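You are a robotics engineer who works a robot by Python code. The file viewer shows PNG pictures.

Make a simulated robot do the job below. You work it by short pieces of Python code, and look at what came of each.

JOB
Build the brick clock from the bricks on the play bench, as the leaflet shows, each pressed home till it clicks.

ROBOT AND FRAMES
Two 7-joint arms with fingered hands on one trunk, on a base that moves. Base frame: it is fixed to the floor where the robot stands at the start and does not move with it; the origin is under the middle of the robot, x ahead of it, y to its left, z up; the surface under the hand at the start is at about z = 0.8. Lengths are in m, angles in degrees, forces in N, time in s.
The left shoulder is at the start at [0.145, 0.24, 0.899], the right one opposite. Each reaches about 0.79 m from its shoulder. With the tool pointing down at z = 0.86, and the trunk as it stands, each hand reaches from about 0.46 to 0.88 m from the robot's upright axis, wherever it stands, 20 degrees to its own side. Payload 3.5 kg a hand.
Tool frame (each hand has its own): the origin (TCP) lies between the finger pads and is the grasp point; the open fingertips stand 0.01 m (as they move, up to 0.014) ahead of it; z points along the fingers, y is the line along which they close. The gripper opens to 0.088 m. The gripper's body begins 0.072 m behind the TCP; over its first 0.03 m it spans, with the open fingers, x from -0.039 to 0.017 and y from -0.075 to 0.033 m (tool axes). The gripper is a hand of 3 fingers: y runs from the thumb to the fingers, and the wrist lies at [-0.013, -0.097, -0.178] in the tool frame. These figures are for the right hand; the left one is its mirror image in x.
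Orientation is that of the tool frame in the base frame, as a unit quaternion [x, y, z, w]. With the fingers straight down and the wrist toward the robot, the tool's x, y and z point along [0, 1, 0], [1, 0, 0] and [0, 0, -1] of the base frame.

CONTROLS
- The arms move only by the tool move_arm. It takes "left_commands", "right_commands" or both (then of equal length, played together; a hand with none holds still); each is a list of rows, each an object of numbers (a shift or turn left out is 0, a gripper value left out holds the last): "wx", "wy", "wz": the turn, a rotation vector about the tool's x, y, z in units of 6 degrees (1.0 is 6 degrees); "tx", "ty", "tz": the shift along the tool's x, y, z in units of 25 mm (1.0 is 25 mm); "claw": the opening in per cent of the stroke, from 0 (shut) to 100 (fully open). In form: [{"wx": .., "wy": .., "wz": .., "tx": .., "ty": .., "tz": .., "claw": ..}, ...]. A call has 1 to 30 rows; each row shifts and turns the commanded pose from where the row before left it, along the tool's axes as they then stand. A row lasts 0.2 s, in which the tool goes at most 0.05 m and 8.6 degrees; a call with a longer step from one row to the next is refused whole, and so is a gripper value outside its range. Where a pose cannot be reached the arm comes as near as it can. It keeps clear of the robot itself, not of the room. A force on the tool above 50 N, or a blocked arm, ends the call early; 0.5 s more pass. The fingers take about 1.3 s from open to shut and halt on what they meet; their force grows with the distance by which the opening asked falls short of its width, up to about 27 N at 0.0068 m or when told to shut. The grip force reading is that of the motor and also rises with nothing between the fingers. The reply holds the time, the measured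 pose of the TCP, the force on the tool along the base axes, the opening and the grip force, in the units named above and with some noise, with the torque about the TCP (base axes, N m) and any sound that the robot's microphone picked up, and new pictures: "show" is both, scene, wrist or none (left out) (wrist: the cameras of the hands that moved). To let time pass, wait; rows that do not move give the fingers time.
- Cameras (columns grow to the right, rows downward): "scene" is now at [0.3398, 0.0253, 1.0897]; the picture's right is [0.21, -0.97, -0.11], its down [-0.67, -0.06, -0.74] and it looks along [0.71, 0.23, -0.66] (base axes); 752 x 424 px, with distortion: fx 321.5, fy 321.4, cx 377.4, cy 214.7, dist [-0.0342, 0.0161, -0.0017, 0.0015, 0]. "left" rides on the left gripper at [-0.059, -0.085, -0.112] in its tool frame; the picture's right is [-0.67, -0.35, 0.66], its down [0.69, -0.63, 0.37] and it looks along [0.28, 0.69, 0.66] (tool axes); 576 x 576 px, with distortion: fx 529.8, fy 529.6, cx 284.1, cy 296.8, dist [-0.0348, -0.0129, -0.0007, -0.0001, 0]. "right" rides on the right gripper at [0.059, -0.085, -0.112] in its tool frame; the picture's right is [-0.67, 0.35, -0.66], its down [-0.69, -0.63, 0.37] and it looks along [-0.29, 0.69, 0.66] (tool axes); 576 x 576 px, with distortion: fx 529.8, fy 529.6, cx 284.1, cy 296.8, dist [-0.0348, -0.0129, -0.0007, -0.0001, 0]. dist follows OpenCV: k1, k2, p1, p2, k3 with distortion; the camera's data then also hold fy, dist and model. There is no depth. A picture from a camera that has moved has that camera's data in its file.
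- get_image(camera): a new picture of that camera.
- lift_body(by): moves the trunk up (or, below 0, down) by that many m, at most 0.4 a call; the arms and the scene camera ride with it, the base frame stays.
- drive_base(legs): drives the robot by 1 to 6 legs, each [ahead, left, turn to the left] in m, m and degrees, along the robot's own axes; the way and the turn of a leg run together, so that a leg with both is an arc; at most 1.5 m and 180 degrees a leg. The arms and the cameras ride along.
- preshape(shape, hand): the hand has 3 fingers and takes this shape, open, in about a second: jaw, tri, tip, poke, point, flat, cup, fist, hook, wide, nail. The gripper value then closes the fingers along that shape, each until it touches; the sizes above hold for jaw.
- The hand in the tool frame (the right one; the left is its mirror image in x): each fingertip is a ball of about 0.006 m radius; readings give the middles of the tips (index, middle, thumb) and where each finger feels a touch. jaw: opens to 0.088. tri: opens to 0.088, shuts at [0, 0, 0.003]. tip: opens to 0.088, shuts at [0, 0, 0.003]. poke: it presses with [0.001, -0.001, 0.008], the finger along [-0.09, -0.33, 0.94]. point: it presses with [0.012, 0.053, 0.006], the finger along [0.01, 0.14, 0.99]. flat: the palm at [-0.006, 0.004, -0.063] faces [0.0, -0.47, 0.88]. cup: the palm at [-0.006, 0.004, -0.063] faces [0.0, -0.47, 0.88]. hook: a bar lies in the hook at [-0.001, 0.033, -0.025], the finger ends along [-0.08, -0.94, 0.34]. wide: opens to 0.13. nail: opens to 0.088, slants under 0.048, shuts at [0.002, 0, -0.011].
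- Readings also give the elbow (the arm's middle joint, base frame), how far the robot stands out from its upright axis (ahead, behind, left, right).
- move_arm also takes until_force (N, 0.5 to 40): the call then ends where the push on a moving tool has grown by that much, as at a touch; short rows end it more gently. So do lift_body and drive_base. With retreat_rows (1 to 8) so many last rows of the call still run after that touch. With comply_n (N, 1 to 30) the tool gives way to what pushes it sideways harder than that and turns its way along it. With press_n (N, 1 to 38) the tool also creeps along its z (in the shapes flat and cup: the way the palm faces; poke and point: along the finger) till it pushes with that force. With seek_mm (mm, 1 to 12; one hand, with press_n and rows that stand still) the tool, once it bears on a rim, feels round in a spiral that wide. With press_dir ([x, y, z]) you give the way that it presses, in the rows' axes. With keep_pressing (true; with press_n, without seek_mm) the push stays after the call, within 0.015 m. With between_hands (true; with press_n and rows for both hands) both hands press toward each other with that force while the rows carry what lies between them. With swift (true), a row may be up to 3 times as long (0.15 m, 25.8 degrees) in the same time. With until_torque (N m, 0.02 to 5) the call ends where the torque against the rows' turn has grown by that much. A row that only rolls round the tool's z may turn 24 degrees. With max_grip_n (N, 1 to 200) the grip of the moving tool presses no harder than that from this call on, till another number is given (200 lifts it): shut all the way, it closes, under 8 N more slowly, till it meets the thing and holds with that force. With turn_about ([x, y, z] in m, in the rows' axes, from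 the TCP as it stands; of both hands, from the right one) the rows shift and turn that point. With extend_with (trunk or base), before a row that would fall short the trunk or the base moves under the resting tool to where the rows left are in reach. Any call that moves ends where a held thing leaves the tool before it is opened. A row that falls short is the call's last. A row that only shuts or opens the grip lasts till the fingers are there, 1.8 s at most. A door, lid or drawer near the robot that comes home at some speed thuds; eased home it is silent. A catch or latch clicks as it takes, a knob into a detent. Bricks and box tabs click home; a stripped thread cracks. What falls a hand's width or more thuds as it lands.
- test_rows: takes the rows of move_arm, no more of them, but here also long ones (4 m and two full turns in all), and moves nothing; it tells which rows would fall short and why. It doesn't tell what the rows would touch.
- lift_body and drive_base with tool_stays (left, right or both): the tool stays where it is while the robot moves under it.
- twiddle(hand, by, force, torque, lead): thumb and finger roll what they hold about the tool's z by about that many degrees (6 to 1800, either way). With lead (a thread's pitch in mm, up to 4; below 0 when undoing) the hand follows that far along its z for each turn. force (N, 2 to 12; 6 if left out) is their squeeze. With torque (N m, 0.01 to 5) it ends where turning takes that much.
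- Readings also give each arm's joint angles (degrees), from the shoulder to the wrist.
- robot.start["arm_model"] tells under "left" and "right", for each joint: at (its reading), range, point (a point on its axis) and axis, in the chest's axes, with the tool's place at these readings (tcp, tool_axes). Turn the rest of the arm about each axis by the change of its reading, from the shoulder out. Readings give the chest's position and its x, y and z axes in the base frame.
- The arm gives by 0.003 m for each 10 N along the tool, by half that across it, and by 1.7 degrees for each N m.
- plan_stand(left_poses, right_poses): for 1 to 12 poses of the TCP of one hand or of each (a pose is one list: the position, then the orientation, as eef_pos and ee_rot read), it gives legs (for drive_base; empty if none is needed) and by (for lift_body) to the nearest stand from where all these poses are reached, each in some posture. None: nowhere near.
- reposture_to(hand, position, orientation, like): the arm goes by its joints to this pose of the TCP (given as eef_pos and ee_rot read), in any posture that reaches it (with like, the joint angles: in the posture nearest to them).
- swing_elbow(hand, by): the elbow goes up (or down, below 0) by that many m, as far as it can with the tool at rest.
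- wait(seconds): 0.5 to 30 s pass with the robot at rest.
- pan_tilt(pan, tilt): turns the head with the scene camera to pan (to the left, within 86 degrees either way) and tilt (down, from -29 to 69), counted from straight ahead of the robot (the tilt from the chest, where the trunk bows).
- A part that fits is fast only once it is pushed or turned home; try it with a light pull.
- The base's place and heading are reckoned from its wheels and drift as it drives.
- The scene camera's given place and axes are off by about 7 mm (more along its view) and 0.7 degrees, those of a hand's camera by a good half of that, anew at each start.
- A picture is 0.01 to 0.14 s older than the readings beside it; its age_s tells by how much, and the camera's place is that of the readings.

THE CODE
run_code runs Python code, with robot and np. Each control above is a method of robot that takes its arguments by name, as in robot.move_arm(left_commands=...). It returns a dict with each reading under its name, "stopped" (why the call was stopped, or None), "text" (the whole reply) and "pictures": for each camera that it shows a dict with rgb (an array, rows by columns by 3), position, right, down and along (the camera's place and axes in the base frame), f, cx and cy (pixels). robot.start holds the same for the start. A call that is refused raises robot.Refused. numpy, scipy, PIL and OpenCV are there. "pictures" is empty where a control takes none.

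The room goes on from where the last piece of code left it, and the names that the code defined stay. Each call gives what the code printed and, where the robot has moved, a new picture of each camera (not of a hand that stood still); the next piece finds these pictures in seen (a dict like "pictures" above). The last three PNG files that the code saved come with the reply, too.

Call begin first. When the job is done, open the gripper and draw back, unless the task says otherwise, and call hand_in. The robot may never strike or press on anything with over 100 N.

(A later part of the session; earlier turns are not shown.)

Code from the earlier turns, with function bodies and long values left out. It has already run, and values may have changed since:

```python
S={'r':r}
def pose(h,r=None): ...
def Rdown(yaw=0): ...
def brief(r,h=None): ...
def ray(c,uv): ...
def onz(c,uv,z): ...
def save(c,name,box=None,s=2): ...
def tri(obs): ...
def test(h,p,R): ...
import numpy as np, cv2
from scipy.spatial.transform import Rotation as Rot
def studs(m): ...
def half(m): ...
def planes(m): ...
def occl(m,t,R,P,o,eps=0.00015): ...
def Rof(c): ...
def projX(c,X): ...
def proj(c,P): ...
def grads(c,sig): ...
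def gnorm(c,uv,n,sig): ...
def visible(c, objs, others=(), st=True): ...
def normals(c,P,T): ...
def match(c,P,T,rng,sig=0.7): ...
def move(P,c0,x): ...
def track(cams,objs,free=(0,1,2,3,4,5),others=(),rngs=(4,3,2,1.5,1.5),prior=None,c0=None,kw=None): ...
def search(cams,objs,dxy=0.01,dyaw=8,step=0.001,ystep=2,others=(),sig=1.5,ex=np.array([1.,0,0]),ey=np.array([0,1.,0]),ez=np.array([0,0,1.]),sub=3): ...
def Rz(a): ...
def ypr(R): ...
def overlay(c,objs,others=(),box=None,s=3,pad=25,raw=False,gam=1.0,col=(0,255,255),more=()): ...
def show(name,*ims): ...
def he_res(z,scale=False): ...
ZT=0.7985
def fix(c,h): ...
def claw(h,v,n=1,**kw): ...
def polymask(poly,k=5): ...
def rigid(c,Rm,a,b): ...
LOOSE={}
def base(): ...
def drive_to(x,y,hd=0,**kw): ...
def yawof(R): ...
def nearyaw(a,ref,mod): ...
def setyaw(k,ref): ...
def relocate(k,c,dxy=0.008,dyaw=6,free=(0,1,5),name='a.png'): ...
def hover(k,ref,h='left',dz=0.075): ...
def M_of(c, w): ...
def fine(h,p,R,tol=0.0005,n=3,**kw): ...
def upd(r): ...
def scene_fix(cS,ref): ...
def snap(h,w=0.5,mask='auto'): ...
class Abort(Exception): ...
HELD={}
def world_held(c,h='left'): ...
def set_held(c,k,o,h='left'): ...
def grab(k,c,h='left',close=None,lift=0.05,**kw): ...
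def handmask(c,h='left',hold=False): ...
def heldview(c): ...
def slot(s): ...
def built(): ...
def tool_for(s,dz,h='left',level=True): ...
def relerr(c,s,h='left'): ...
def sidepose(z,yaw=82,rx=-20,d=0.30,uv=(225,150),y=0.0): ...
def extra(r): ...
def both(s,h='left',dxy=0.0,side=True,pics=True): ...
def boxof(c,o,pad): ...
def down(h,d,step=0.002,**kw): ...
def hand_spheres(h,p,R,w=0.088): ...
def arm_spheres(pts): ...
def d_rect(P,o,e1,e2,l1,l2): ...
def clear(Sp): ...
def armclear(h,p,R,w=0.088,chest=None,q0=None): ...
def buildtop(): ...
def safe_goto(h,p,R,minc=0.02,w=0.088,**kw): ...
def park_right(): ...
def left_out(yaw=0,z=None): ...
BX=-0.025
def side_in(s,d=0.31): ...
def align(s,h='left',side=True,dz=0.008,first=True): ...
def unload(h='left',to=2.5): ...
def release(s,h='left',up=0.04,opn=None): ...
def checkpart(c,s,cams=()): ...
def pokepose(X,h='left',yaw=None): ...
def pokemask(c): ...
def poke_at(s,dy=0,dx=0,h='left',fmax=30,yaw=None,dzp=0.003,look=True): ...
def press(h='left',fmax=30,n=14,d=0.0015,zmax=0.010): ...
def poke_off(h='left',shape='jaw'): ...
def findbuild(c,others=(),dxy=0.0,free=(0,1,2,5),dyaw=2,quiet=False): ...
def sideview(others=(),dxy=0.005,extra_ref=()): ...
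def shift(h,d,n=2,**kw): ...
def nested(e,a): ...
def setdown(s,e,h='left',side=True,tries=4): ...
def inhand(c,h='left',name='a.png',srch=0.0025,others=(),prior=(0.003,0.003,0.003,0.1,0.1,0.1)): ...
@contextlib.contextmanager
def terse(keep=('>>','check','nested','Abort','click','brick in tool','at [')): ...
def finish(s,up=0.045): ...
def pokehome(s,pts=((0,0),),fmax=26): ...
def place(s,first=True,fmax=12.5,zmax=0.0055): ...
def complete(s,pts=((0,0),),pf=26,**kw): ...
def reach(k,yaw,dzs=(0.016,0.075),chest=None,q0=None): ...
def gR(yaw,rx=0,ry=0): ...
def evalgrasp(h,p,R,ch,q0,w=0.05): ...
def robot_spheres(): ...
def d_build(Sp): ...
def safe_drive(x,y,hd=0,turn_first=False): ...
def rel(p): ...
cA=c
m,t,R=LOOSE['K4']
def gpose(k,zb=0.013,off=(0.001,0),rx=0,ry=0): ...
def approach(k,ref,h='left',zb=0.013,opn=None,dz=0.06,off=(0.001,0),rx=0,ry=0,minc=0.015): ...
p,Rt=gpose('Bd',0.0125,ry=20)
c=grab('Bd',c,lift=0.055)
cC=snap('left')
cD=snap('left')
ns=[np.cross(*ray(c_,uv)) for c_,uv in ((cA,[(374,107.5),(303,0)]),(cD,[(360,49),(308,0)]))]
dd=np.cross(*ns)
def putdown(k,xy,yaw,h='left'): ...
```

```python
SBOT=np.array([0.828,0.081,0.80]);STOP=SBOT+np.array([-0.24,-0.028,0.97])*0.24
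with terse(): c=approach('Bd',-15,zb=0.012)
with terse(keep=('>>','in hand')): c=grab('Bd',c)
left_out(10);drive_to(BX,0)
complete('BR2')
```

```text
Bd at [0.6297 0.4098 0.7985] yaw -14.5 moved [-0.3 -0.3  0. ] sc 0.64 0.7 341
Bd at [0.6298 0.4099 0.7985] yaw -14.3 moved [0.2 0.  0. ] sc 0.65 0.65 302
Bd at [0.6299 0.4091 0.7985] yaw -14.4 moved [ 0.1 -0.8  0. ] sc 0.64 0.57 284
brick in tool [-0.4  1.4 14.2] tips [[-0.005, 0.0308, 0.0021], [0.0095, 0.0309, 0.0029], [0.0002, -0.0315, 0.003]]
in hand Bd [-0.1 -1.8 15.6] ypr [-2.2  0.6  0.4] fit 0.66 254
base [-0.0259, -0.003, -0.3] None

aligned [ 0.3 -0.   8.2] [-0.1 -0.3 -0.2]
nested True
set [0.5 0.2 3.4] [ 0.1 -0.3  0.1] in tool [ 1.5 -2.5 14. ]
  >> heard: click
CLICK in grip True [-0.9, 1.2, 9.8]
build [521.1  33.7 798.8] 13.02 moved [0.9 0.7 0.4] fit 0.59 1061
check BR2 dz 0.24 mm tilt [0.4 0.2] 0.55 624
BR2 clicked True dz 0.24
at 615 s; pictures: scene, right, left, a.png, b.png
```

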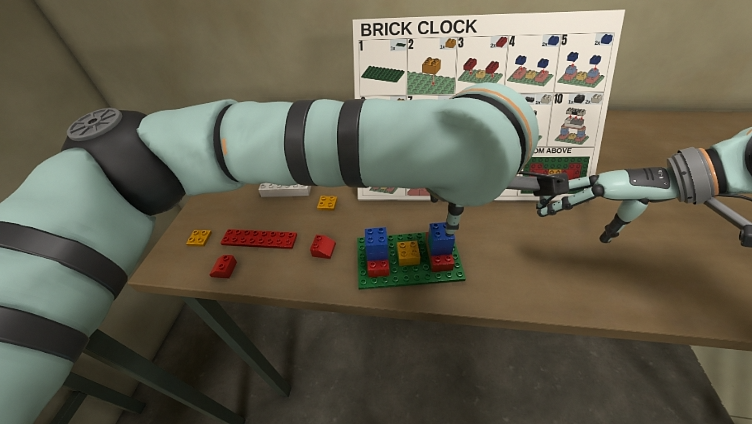

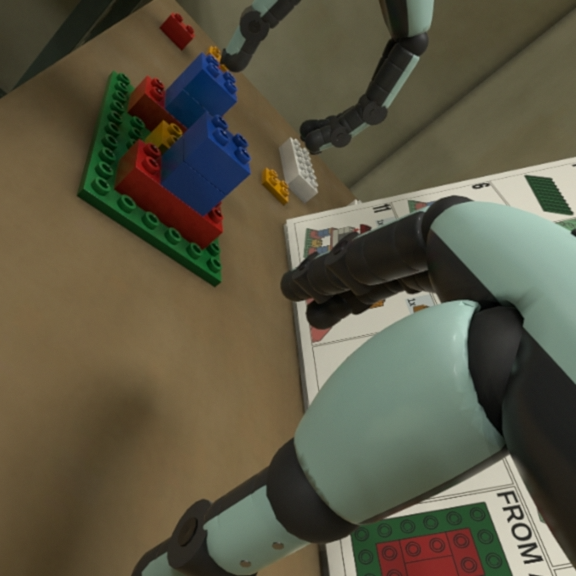

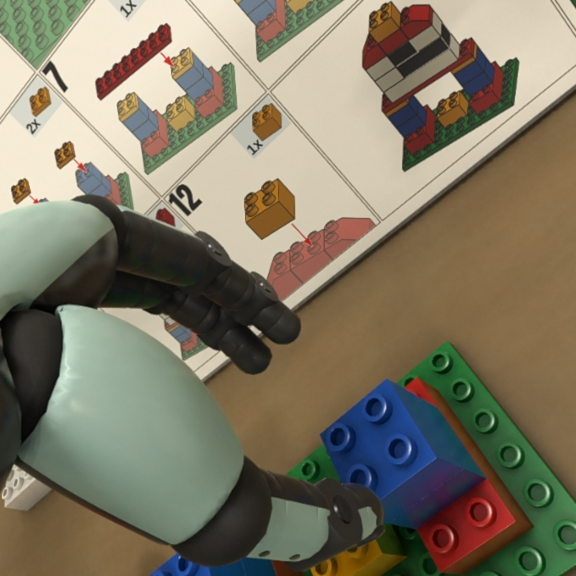

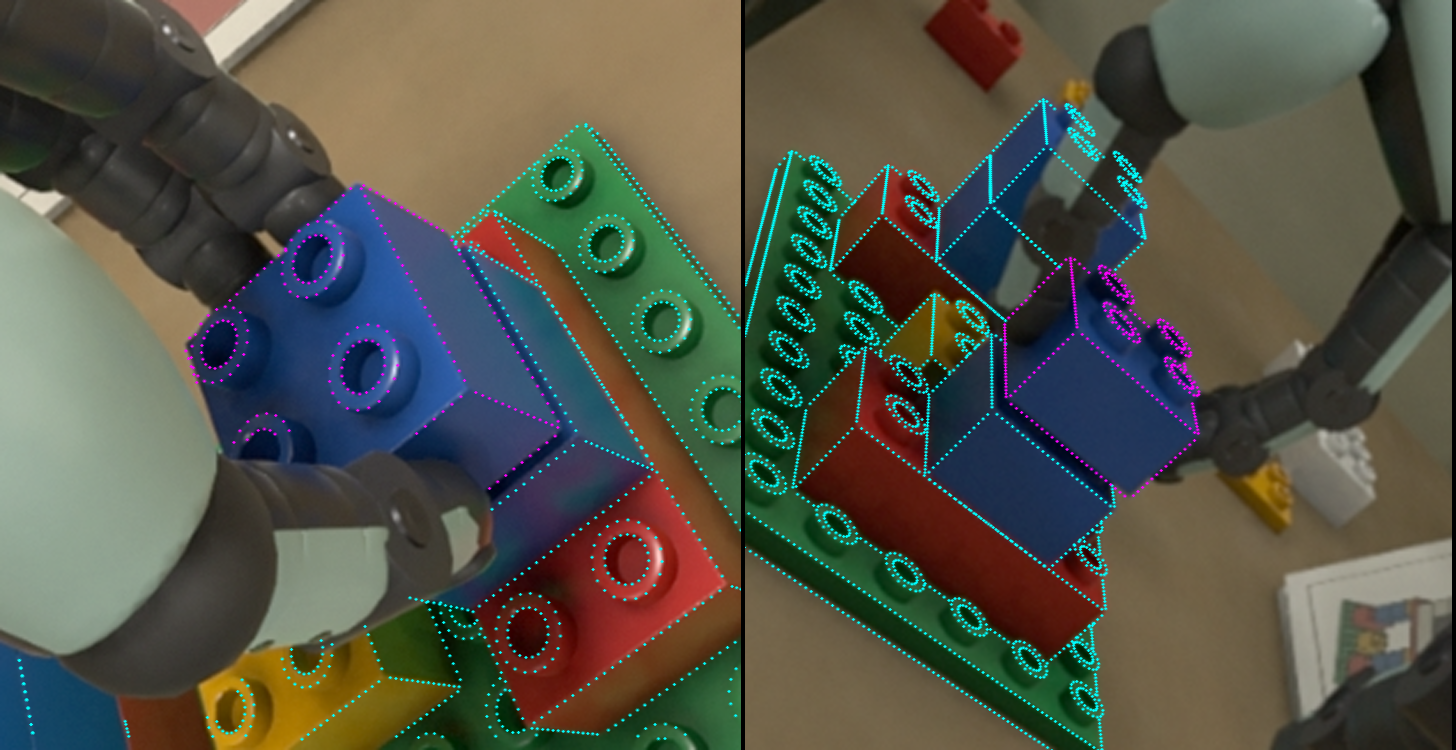

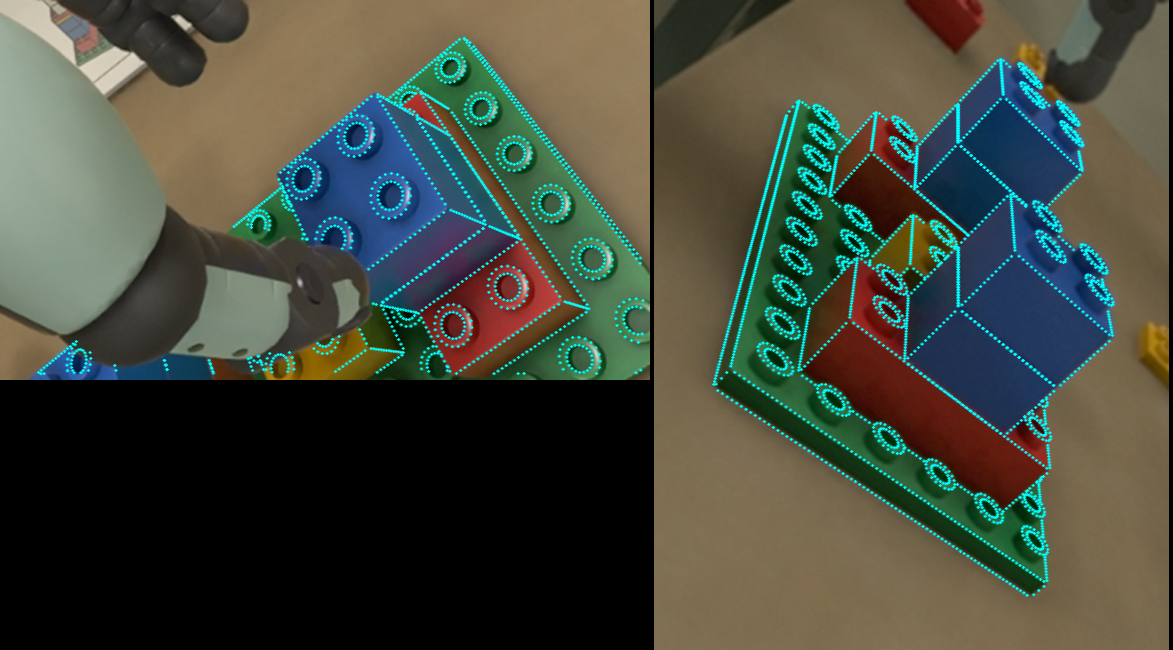

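```python
p0,R0=pose('left');safe_goto('left',[0.52,0.03,0.915],Rdown(10),quiet=True,w=0.05)
r=upd(robot.preshape(shape='nail',hand='left'));extra(r);print(r['left_opening'],r['left_fingertips'])
ims=[]
for v in (54,48,36):
    r=claw('left',v);c=snap('left');c2=snap('right');print(v,c['open'],c['tips'].tolist())
    u=proj(c2,c['tp'])[0].astype(int);u=np.clip(u,110,465)
    ims.append(np.vstack([cv2.resize(c['rgb'][200:576,100:476],(500,500)),cv2.resize(c2['rgb'][u[1]-110:u[1]+110,u[0]-110:u[0]+110],(500,500),interpolation=cv2.INTER_CUBIC)]))
show('a.png',*ims)
```

```text
0.0783 [[-0.0007, 0.0494, 0.0018], [0.0069, -0.0026, -0.0365], [-0.0003, -0.0498, 0.0011]]
54 0.0488 [[-0.0008, 0.0305, -0.0104], [0.0067, -0.0032, -0.0395], [0.0009, -0.0307, -0.0114]]
48 0.0419 [[0.0, 0.0269, -0.0102], [0.0077, -0.0022, -0.0399], [-0.0006, -0.0287, -0.0107]]
36 0.0317 [[-0.001, 0.0216, -0.0109], [0.0064, -0.0035, -0.0391], [-0.0005, -0.0217, -0.0118]]
at 624 s; pictures: scene, left, a.png
```

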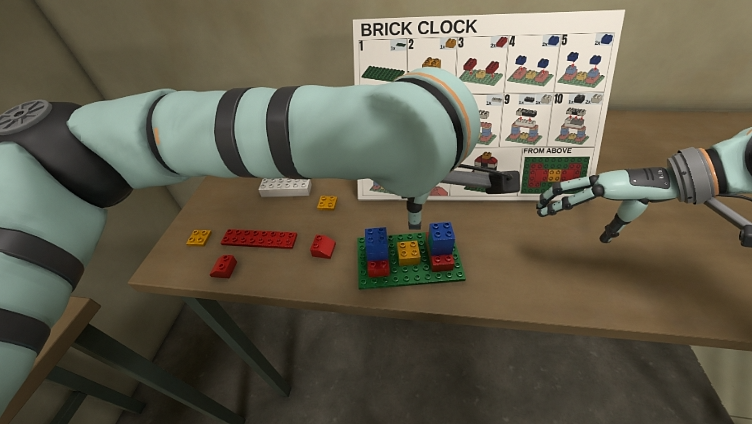

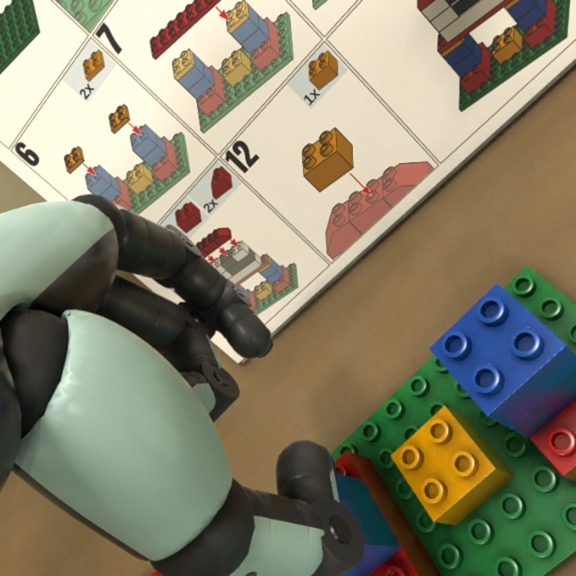

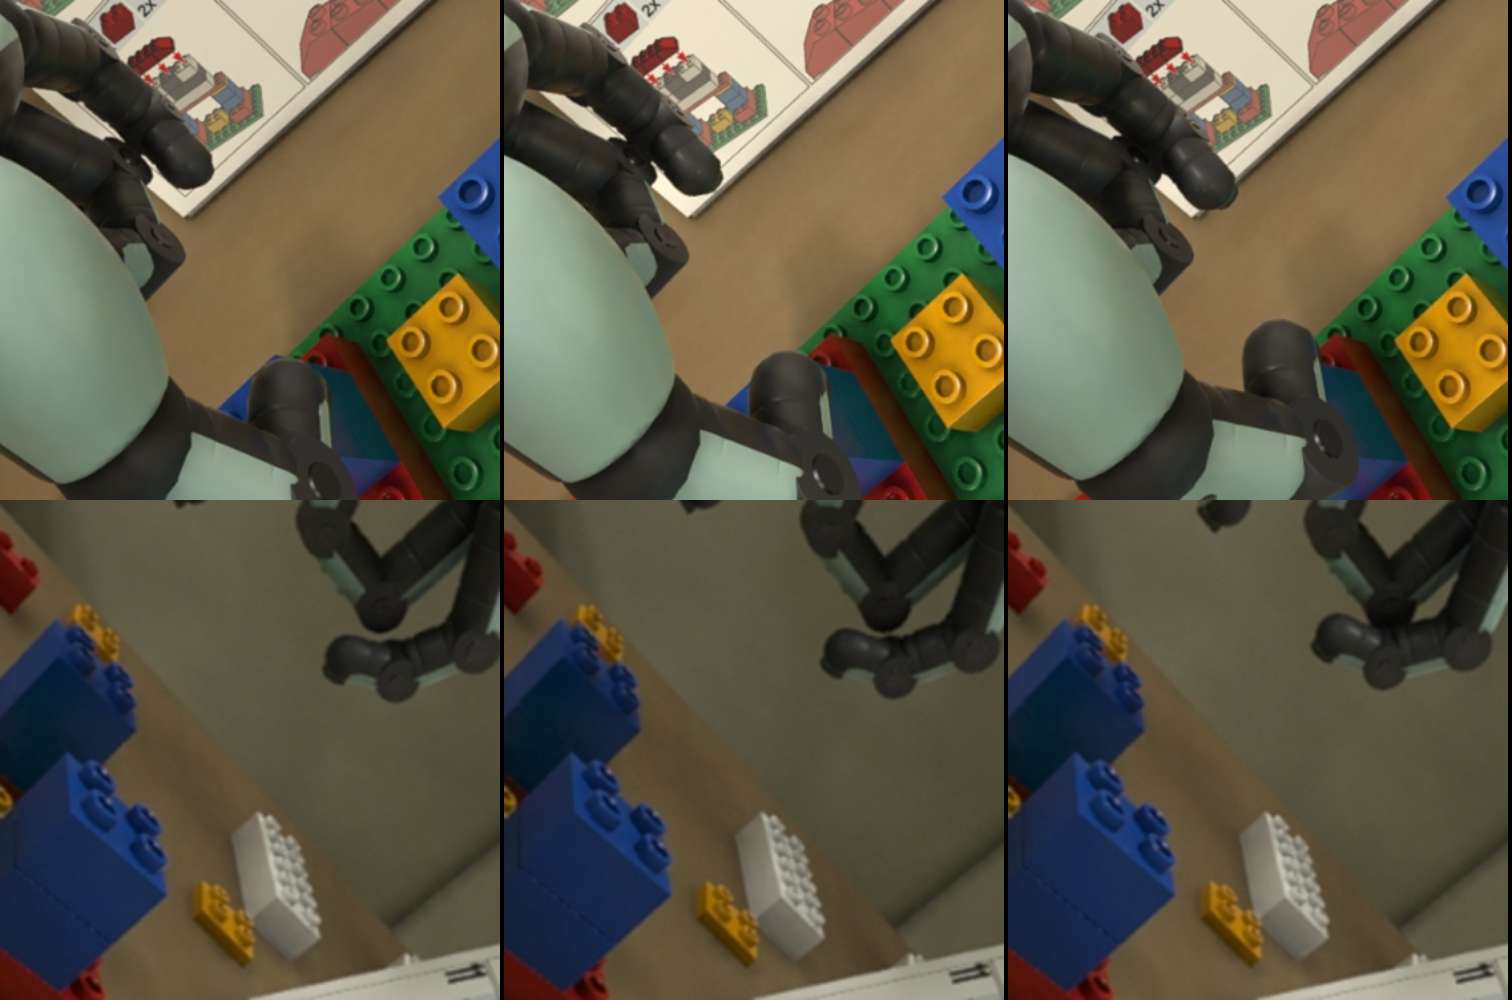

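```python
r=upd(robot.preshape(shape='jaw',hand='left'));extra(r)
left_out(5)
with terse(): c=approach('Pb',5,zb=0.0105,opn=52)
r=down('left',0.009,step=0.001,until_force=2)
c=snap('left');relocate('Pb',c,dxy=0.003,dyaw=0)
print('plate in tool',np.round(c['tR'].inv().apply(LOOSE['Pb'][1]-c['tp'])*1000,1),c['tips'].tolist(),S['r'].get('left_touch'),S['r']['left_mean force'])
```

```text
Pb at [0.5155 0.3987 0.7985] yaw 5.6 moved [ 3.3 -1.   0. ] sc 0.74 0.69 313
Pb at [0.5161 0.3987 0.7985] yaw 5.6 moved [0.6 0.  0. ] sc 0.69 0.67 256
Pb at [0.5145 0.3987 0.7985] yaw 5.5 moved [-1.6 -0.   0. ] sc 0.70 0.64 249
brick in tool [ 2.2 -2.  13.3] tips [[-0.0045, 0.0298, 0.0036], [0.0101, 0.0291, 0.003], [-0.0003, -0.0285, 0.0012]]
  >> stopped in row 4 (left hand): the force on the tool changed by as much as was asked; the commanded pose now lies on the row's line, as far along as the tool got
left t 637.6 p [0.5162 0.3976 0.8098] yaw 5.8 z [-0.001 -0.001 -1.   ] F [0.3, 0.5, -0.4] open 0.0453 gf 0.0 stop stopped in row 4 (left hand): the force on the tool changed by as much as was asked; the commanded pose now lies on the row's line, as far along as the tool got
Pb at [0.5145 0.397  0.7985] yaw 5.7 moved [-0.  -1.7  0. ] sc 0.69 0.49 259
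plate in tool [-0.4 -1.8 11.4] [[-0.0045, 0.0298, 0.0036], [0.0101, 0.0291, 0.003], [-0.0003, -0.0285, 0.0012]] None [0.23, 0.06, -0.07]
at 638 s; pictures: scene, left, a.png
```

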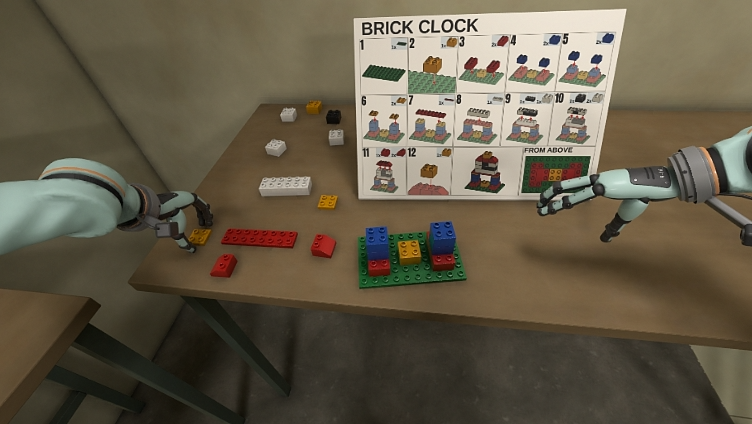

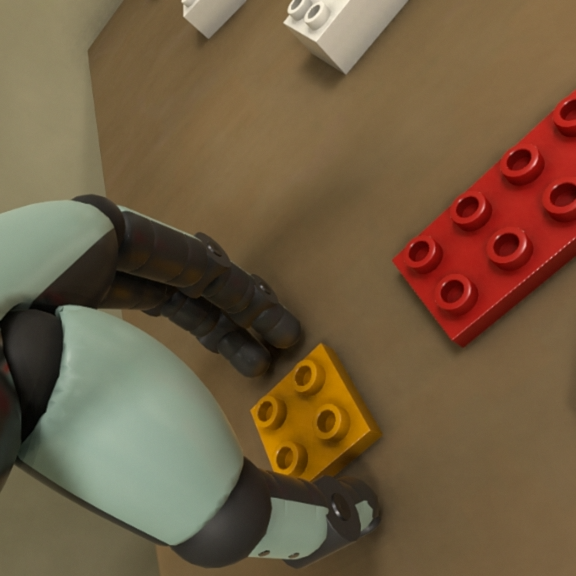

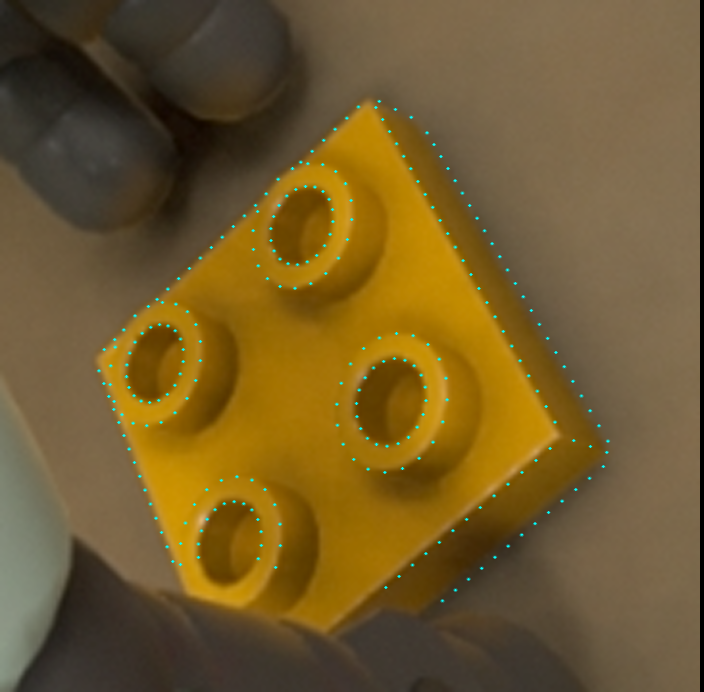

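```python
r=upd(robot.move_arm(left_commands=[{}]*3,press_n=3));extra(r);brief(r,'left');print(r['left_fingertips'],r.get('left_touch'))
set_held(c,'Pb',LOOSE['Pb'])
r=upd(robot.move_arm(left_commands=[{'claw':15}]*3,press_n=3,max_grip_n=8));extra(r);brief(r,'left');print(r['left_fingertips'],r.get('left_touch'))
c=snap('left');set_held(c,'Pb',LOOSE['Pb']);inhand(c,name='b.png')
r=down('left',-0.010,step=0.002)
c=snap('left');inhand(c);print(S['r']['left_fingertips'],S['r'].get('left_touch'),S['r']['left_finger_force'],world_held(c)[1])
```

```text
left t 638.8 p [0.5158 0.3975 0.8095] yaw 5.9 z [ 0.003  0.    -1.   ] F [0.1, 0.8, 3.4] open 0.0454 gf 0.0 stop None
[[-0.0045, 0.0298, 0.0036], [0.0102, 0.0279, 0.0026], [-0.0009, -0.0297, 0.0018]] [[-0.0081, 0.0314, 0.01], [0.0059, 0.0285, 0.0096], [-0.0032, -0.0335, 0.0104]]
left t 639.9 p [0.5157 0.3973 0.8098] yaw 5.9 z [ 0.001 -0.001 -1.   ] F [0.1, 0.0, 3.9] open 0.0278 gf 7.8 stop None
[[-0.0053, 0.02, 0.0028], [0.0102, 0.02, 0.0034], [-0.0001, -0.0201, 0.002]] [[-0.0048, 0.0163, 0.0037], [0.0082, 0.0161, 0.0052], [0.0003, -0.0167, 0.0044]]
in hand Pb [ 0.4 -0.4 12.7] ypr [1.4 0.1 0.2] fit 0.65 220
  >> stopped in row 5 (left hand): the held thing left the tool; the commanded pose is now the measured one
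left t 642.1 p [0.5162 0.3975 0.8182] yaw 5.8 z [-0.003 -0.    -1.   ] F [0.1, 0.4, 0.8] open 0.0164 gf 6.4 stop stopped in row 5 (left hand): the held thing left the tool; the commanded pose is now the measured one
in hand Pb [ 0.4 -0.4 12.7] ypr [1.4 0.1 0.2] fit 0.18 220
[[-0.0049, 0.0106, 0.0029], [0.0098, 0.0119, 0.0032], [0.0005, -0.0108, 0.0019]] [None, None, [0.0037, -0.0126, 0.0091]] 0.1 [0.51547495 0.3977772  0.80585423]
at 643 s; pictures: scene, left, b.png, a.png
```

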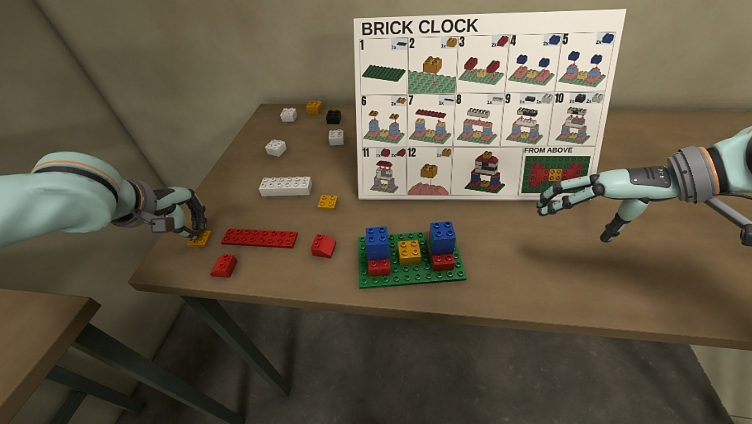

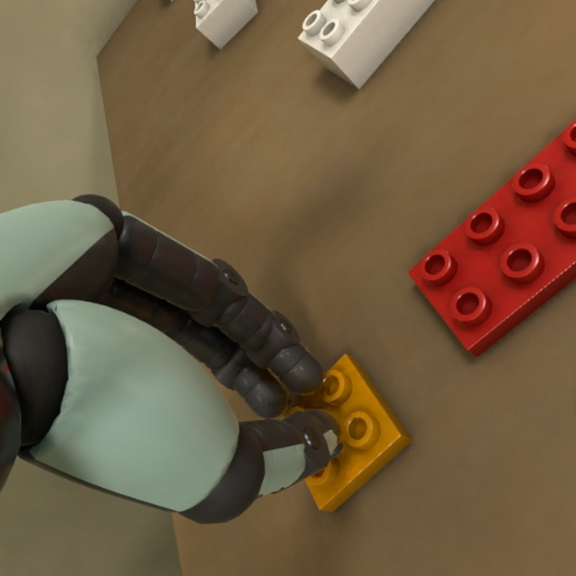

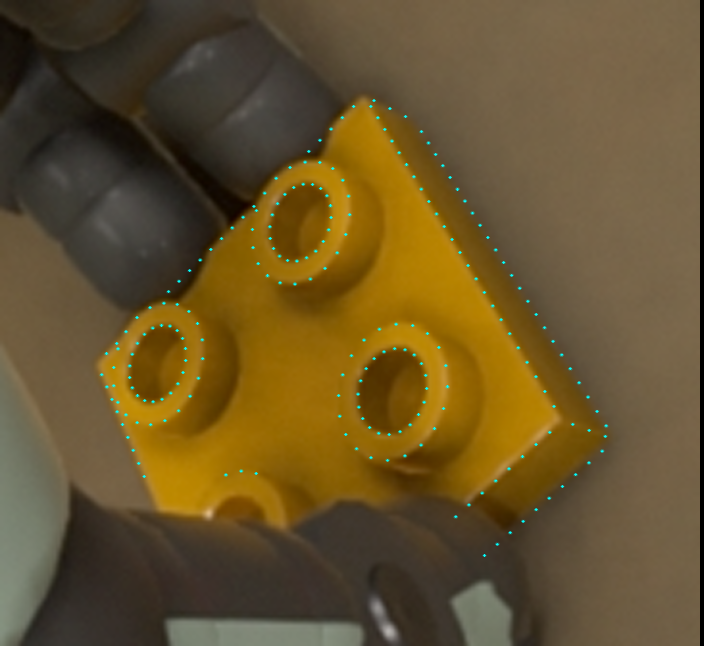

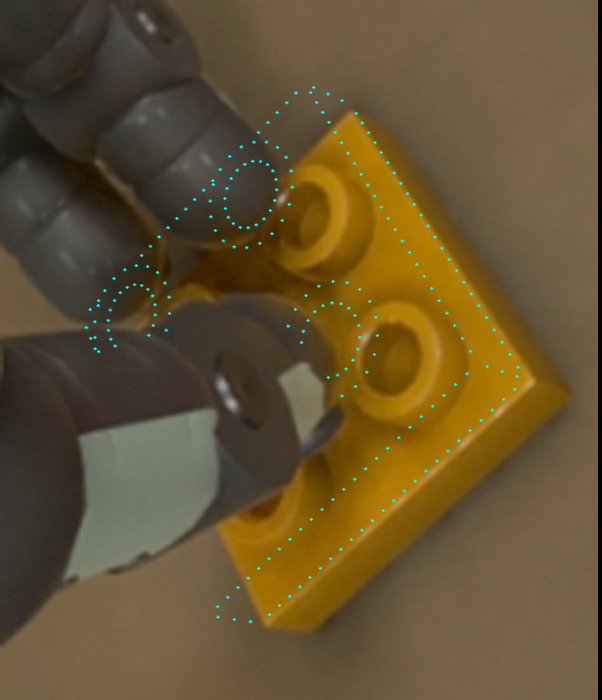

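```python
HELD.pop('left',None)
down('left',-0.012,step=0.004);down('left',-0.04,step=0.012)
r=upd(robot.preshape(shape='nail',hand='left'));claw('left',50,max_grip_n=200)
_handmask=handmask
def handmask(c,h='left',hold=False):
    if S['r'][h+'_shape']!='nail' : return _handmask(c,h,hold)
    mk=np.zeros((576,576),np.uint8)
    cv2.fillPoly(mk,[np.array([(0,205),(100,189),(125,202),(128,300),(160,340),(212,400),(236,480),(255,490),(250,576),(150,576),(20,470),(0,495)],np.int32)],1)
    W=c['tp']+c['tR'].apply(c['tips']);uv=proj(c,W)
    def cap(a,b,r0,r1):
        for t in np.linspace(0,1,15):
            q=np.array(a)*(1-t)+np.array(b)*t;cv2.circle(mk,(int(q[0]),int(q[1])),int(r0*(1-t)+r1*t),1,-1)
    j=uv[2]+[24,62];cap((240,535),j,48,40);cap(j,uv[2],38,32)
    cap((110,230),uv[0]+[-35,-40],36,28);cap(uv[0]+[-35,-40],uv[0],28,24 if not hold else 20);cap((120,300),(212,385),35,32)
    return mk>0
def nailpose(k,dz):
    m,t,R=LOOSE[k];Rt=Rdown(ypr(R)[0]);tp=np.array(S['r']['left_fingertips']);mid=(tp[0]+tp[2])/2
    return t+[0,0,dz+0.0075]-Rt.apply(mid),Rt
def nail_approach(k,ref,h='left'):
    a=setyaw(k,ref);p0,_=pose(h);p,Rt=nailpose(k,0.05)
    safe_goto(h,[p[0],p[1],max(p0[2],p[2])],Rt,quiet=True,w=0.05);safe_goto(h,p,Rt,quiet=True,w=0.05)
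    c=snap(h)
    if relocate(k,c,dxy=0.01)['fit']<0.35: raise Abort('not seen')
    p,Rt=nailpose(k,0.016);fine(h,p,Rt,tol=0.0012,n=2)
    c=snap(h)
    if relocate(k,c,dxy=0.003,dyaw=0)['fit']<0.3: raise Abort('not seen')
    p,Rt=nailpose(k,0.004);r=fine(h,p,Rt,tol=0.001,n=2,until_force=3)
    c=snap(h);relocate(k,c,dxy=0.003,dyaw=0)
    print('plate in tool',np.round(c['tR'].inv().apply(LOOSE[k][1]-c['tp'])*1000,1),c['tips'].tolist(),S['r'].get('left_touch'),S['r']['left_mean force']);return c
c=nail_approach('Pb',5)
im=c['rgb'].copy(); im[c['mask']]=im[c['mask']]*0.6+np.array([100,0,0]); save(im,'b.png',s=1.2)
```

```text
left t 643.6 p [0.5169 0.3969 0.8315] yaw 5.8 z [-0.003 -0.    -1.   ] F [-0.7, 0.4, -0.2] open 0.0117 gf 0.0 stop None
left t 644.8 p [0.5167 0.3967 0.8706] yaw 5.8 z [-0.003 -0.    -1.   ] F [-0.6, 0.0, 0.6] open 0.0116 gf 0.0 stop None
Pb at [0.5116 0.3972 0.7985] yaw 8.5 moved [-2.9  0.2  0. ] sc 0.73 0.58 313
fine 1 [0.  0.1 1. ] [-0.01  0.16  0.31] F [-0.4, 0.3, -0.4] None
Pb at [0.5122 0.3973 0.7985] yaw 8.2 moved [0.6 0.2 0. ] sc 0.68 0.66 282
fine 1 [0.2 1.1 0.4] [-0.03  0.48 -0.32] F [-0.3, -0.1, 0.5] None
Pb at [0.5121 0.3964 0.7985] yaw 8.3 moved [-0.  -0.9  0. ] sc 0.69 0.6 262
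plate in tool [-2.  -0.9  0.3] [[-0.0001, 0.0283, -0.0111], [0.0064, -0.0031, -0.04], [0.0, -0.0291, -0.0121]] None [0.12, 0.34, -0.35]
at 655 s; pictures: scene, left, a.png, b.png
```

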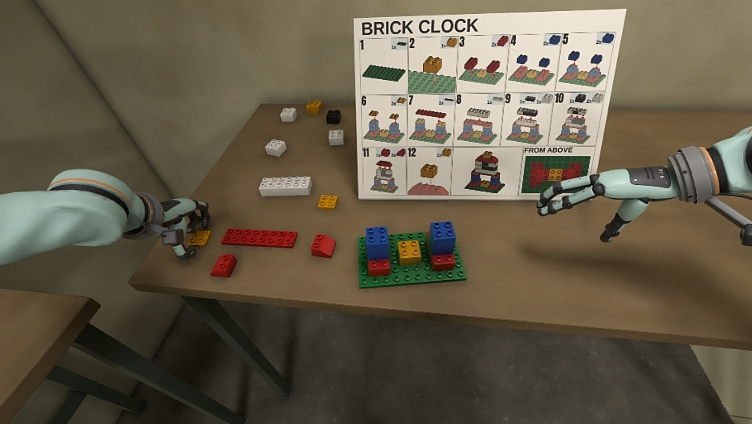

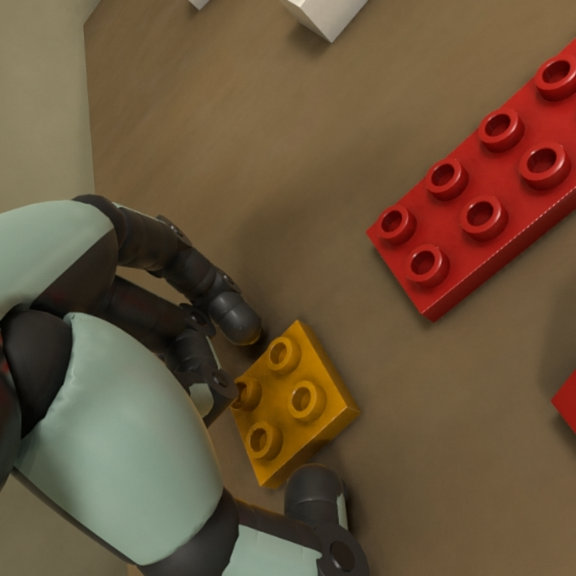

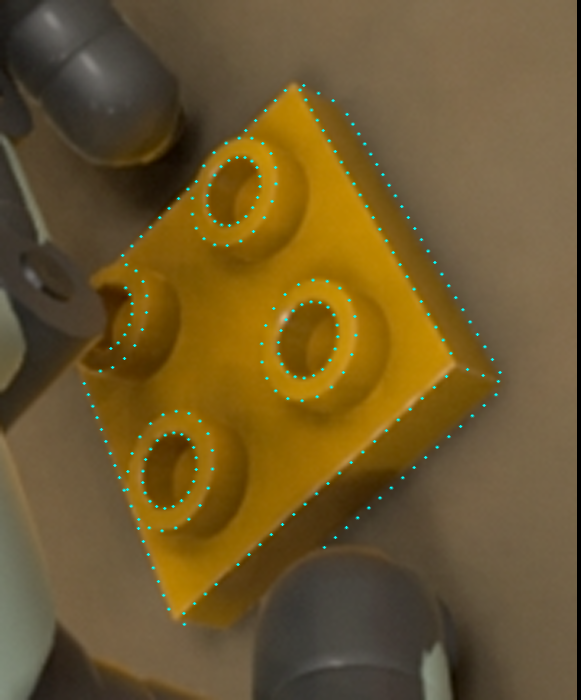

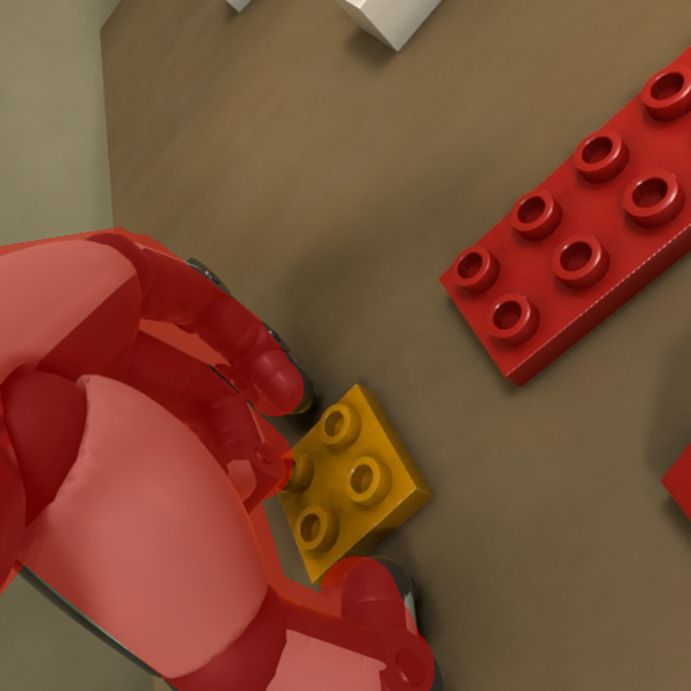

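```python
def nail_grab(k,c,h='left',g=5):
    e=c['tR'].inv().apply(LOOSE[k][1]-c['tp'])-(c['tips'][0]+c['tips'][2])/2;e[2]=0
    if np.linalg.norm(e)>0.001: shift(h,c['tR'].apply(e))
    r=upd(robot.move_arm(**{h+'_commands':[{}]*4},press_n=3));extra(r);brief(r,h);print(r[h+'_fingertips'],r.get(h+'_touch'))
    r=upd(robot.move_arm(**{h+'_commands':[{'claw':0}]*2},press_n=3,max_grip_n=g));extra(r);brief(r,h);print(r[h+'_fingertips'],r.get(h+'_touch'))
    c=snap(h);set_held(c,k,LOOSE[k],h);inhand(c,h,name='b.png',srch=0.004)
    r=down(h,-0.008,step=0.008)
    c=snap(h);stt=inhand(c,h);print(S['r'][h+'_fingertips'],S['r'].get(h+'_touch'),S['r'][h+'_finger_force'],world_held(c,h)[1]);return c
c=nail_grab('Pb',c)
```

```text
left t 656.8 p [0.5122 0.394  0.7958] yaw 7.7 z [-0.003 -0.    -1.   ] F [-1.3, 0.3, 2.9] open 0.0441 gf 0.0 stop None
[[-0.0001, 0.0283, -0.0111], [0.0064, -0.0031, -0.04], [0.0, -0.0291, -0.0121]] [[-0.0035, 0.0262, -0.0041], None, [0.0028, -0.025, -0.0043]]
left t 657.7 p [0.5127 0.3941 0.7954] yaw 7.7 z [-0.003 -0.    -1.   ] F [0.7, -0.4, 2.6] open 0.0303 gf 2.2 stop None
[[-0.0012, 0.0198, -0.0112], [0.0064, -0.0031, -0.04], [-0.0007, -0.023, -0.0117]] [[-0.0041, 0.0158, -0.007], None, [-0.0014, -0.0166, -0.0111]]
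in hand Pb [ 2.4 -1.9 -2.6] ypr [-0.  -0.4  0.3] fit 0.62 215
left t 658.9 p [0.512  0.3948 0.8023] yaw 7.7 z [-0.006 -0.    -1.   ] F [0.1, 0.8, 0.2] open 0.0272 gf 4.9 stop None
in hand Pb [ 1.5 -0.8 -1.8] ypr [-0.5 -4.5  6. ] fit 0.65 223
[[-0.0009, 0.019, -0.0112], [0.0065, -0.0032, -0.0472], [-0.0007, -0.0209, -0.0107]] [[0.0, 0.015, -0.0094], None, [0.0011, -0.0158, -0.0054]] 4.8 [0.51111832 0.39621789 0.80445797]
at 659 s; pictures: scene, left, b.png, a.png
```

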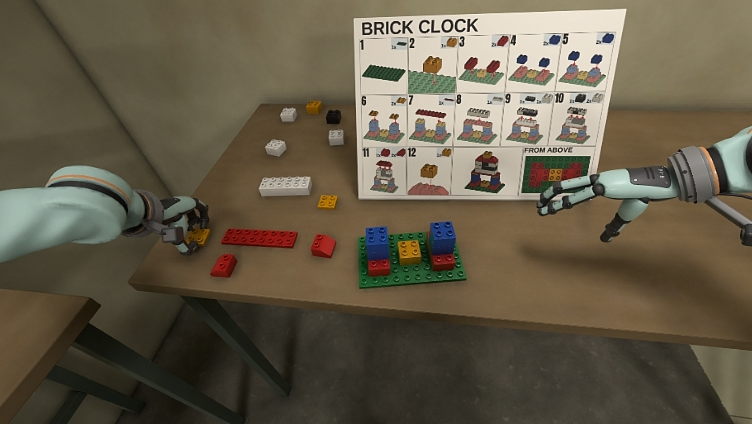

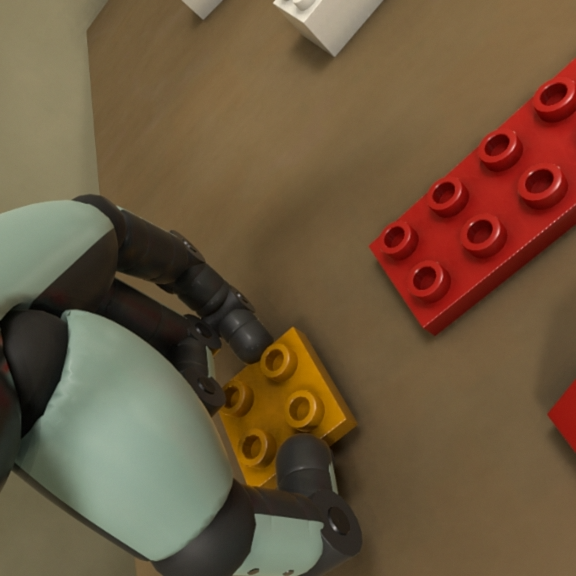

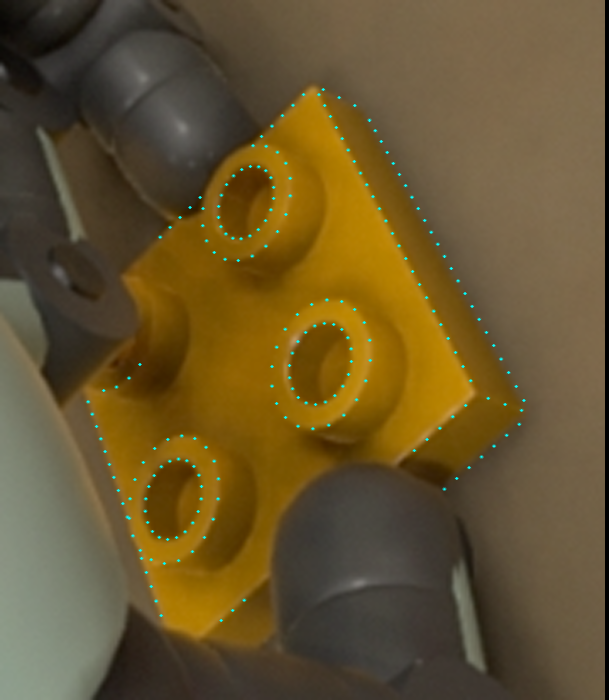

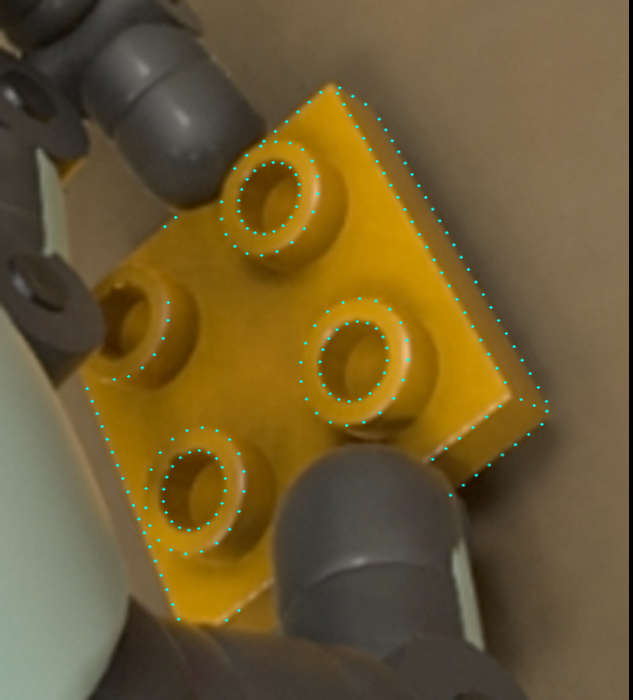

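```python
for i in range(3):
    c=snap('left',w=1.0);inhand(c,name=None);print('  ',S['r'].get('left_touch'),S['r']['left_finger_force'],S['r']['left_opening'])
r=down('left',-0.008,step=0.008)
for i in range(3):
    c=snap('left',w=1.5);inhand(c);print('  ',S['r'].get('left_touch'),S['r']['left_finger_force'],S['r']['left_opening'])
```

```text
in hand Pb [ 1.7 -0.5 -1.5] ypr [-0.6 -4.9  6.3] fit 0.67 223
   [[0.0, 0.0147, -0.0095], None, [0.0008, -0.0157, -0.0053]] 5.0 0.0266
in hand Pb [ 1.8 -0.4 -1.6] ypr [-0.6 -4.9  6.5] fit 0.67 225
   [[0.0, 0.015, -0.0093], None, [0.0014, -0.0163, -0.0059]] 4.8 0.0266
in hand Pb [ 1.8 -0.4 -1.5] ypr [-0.6 -5.   6.5] fit 0.67 225
   [[0.0007, 0.0158, -0.0084], None, [0.0012, -0.0157, -0.0052]] 5.4 0.0266
left t 663.1 p [0.5121 0.3945 0.8107] yaw 7.7 z [-0.004 -0.002 -1.   ] F [0.0, 0.1, -0.3] open 0.0266 gf 4.7 stop None
in hand Pb [ 3.7 -0.4 -1.4] ypr [-2.  -5.5  6.8] fit 0.67 221
   [[0.0002, 0.0144, -0.0083], None, [0.0014, -0.0161, -0.0061]] 5.1 0.0266
in hand Pb [ 3.7 -0.3 -1.3] ypr [-2.1 -5.6  6.9] fit 0.66 221
   [[-0.0002, 0.0153, -0.0088], None, [0.0012, -0.0169, -0.0061]] 4.9 0.0266
in hand Pb [ 3.  -0.5 -1.3] ypr [ 0.  -6.3  6. ] fit 0.66 225
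   [[0.0003, 0.0151, -0.0083], None, [-0.0002, -0.0165, -0.0064]] 5.3 0.0266
at 668 s; pictures: scene, left, a.png
```

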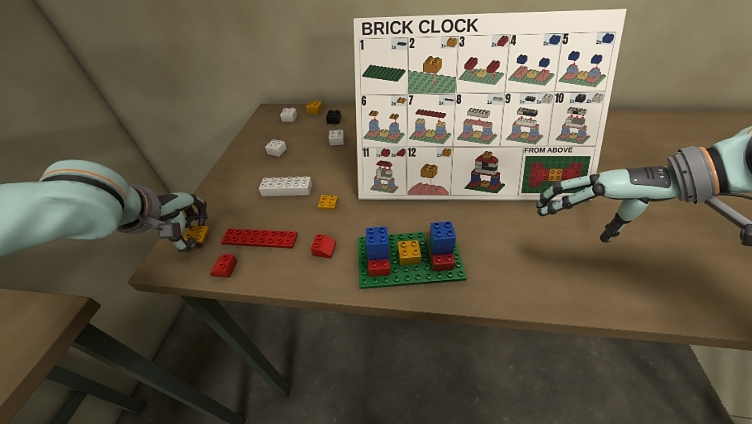

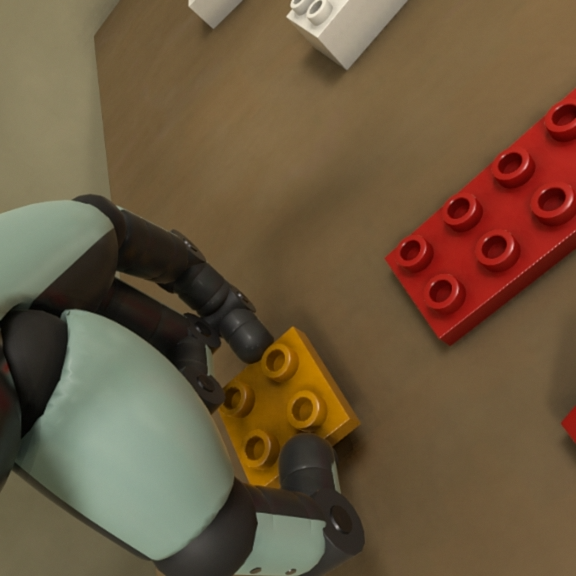

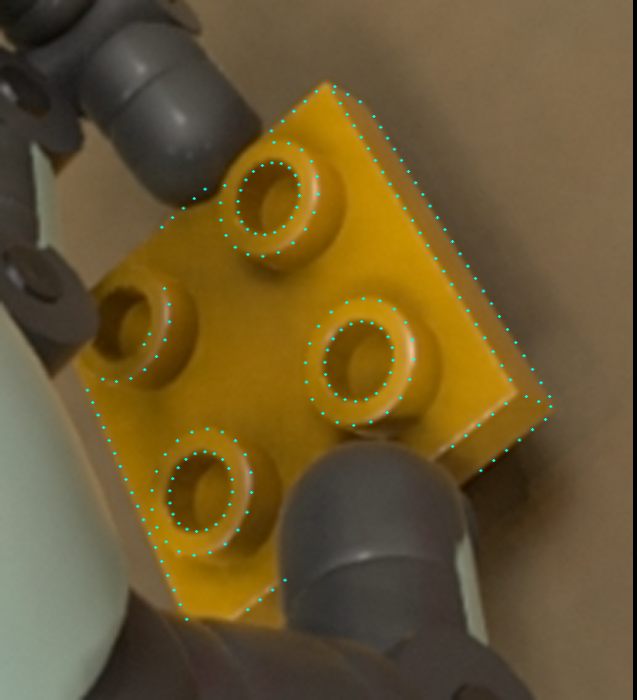

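```python
r=down('left',0.007,step=0.004)
for i in range(6):
    c=snap('left',w=3);inhand(c);print('  ',S['r'].get('left_touch'),S['r']['left_finger_force'],S['r']['left_opening'],np.round(world_held(c)[1][2],4))
```

```text
left t 668.2 p [0.5127 0.3944 0.8041] yaw 7.9 z [-0.006 -0.    -1.   ] F [0.2, 0.9, -0.5] open 0.0266 gf 4.8 stop None
in hand Pb [ 2.3 -0.5 -1. ] ypr [-2.3 -5.4  7.2] fit 0.69 225
   [[-0.0002, 0.0153, -0.0088], None, [0.0019, -0.0157, -0.006]] 5.4 0.0265 0.8053
in hand Pb [ 2.2 -0.6 -1. ] ypr [-2.3 -5.4  7.3] fit 0.68 225
   [[0.0002, 0.0147, -0.0083], None, [0.0015, -0.0162, -0.0066]] 5.4 0.0265 0.8053
in hand Pb [ 2.2 -1.1 -0.8] ypr [ 0.1 -5.7  7.3] fit 0.68 225
   [[0.0005, 0.0145, -0.0077], None, [0.0008, -0.0169, -0.0046]] 5.3 0.0256 0.8051
in hand Pb [ 2.6 -0.9 -0.9] ypr [-1.3 -4.5  8.2] fit 0.67 221
   [[0.0003, 0.0142, -0.0081], None, [0.0019, -0.0169, -0.0063]] 5.3 0.0263 0.8052
in hand Pb [ 2.7 -0.9 -0.9] ypr [-1.3 -4.4  8.1] fit 0.66 220
   [[0.0012, 0.0151, -0.0083], None, [0.0025, -0.0166, -0.0059]] 4.8 0.0263 0.8052
in hand Pb [ 2.8 -1.1 -1.3] ypr [-2.5 -7.1  8.7] fit 0.66 221
   [[0.0008, 0.0149, -0.0074], None, [0.0024, -0.0167, -0.006]] 5.5 0.0268 0.8056
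at 686 s; pictures: scene, left, a.png
```

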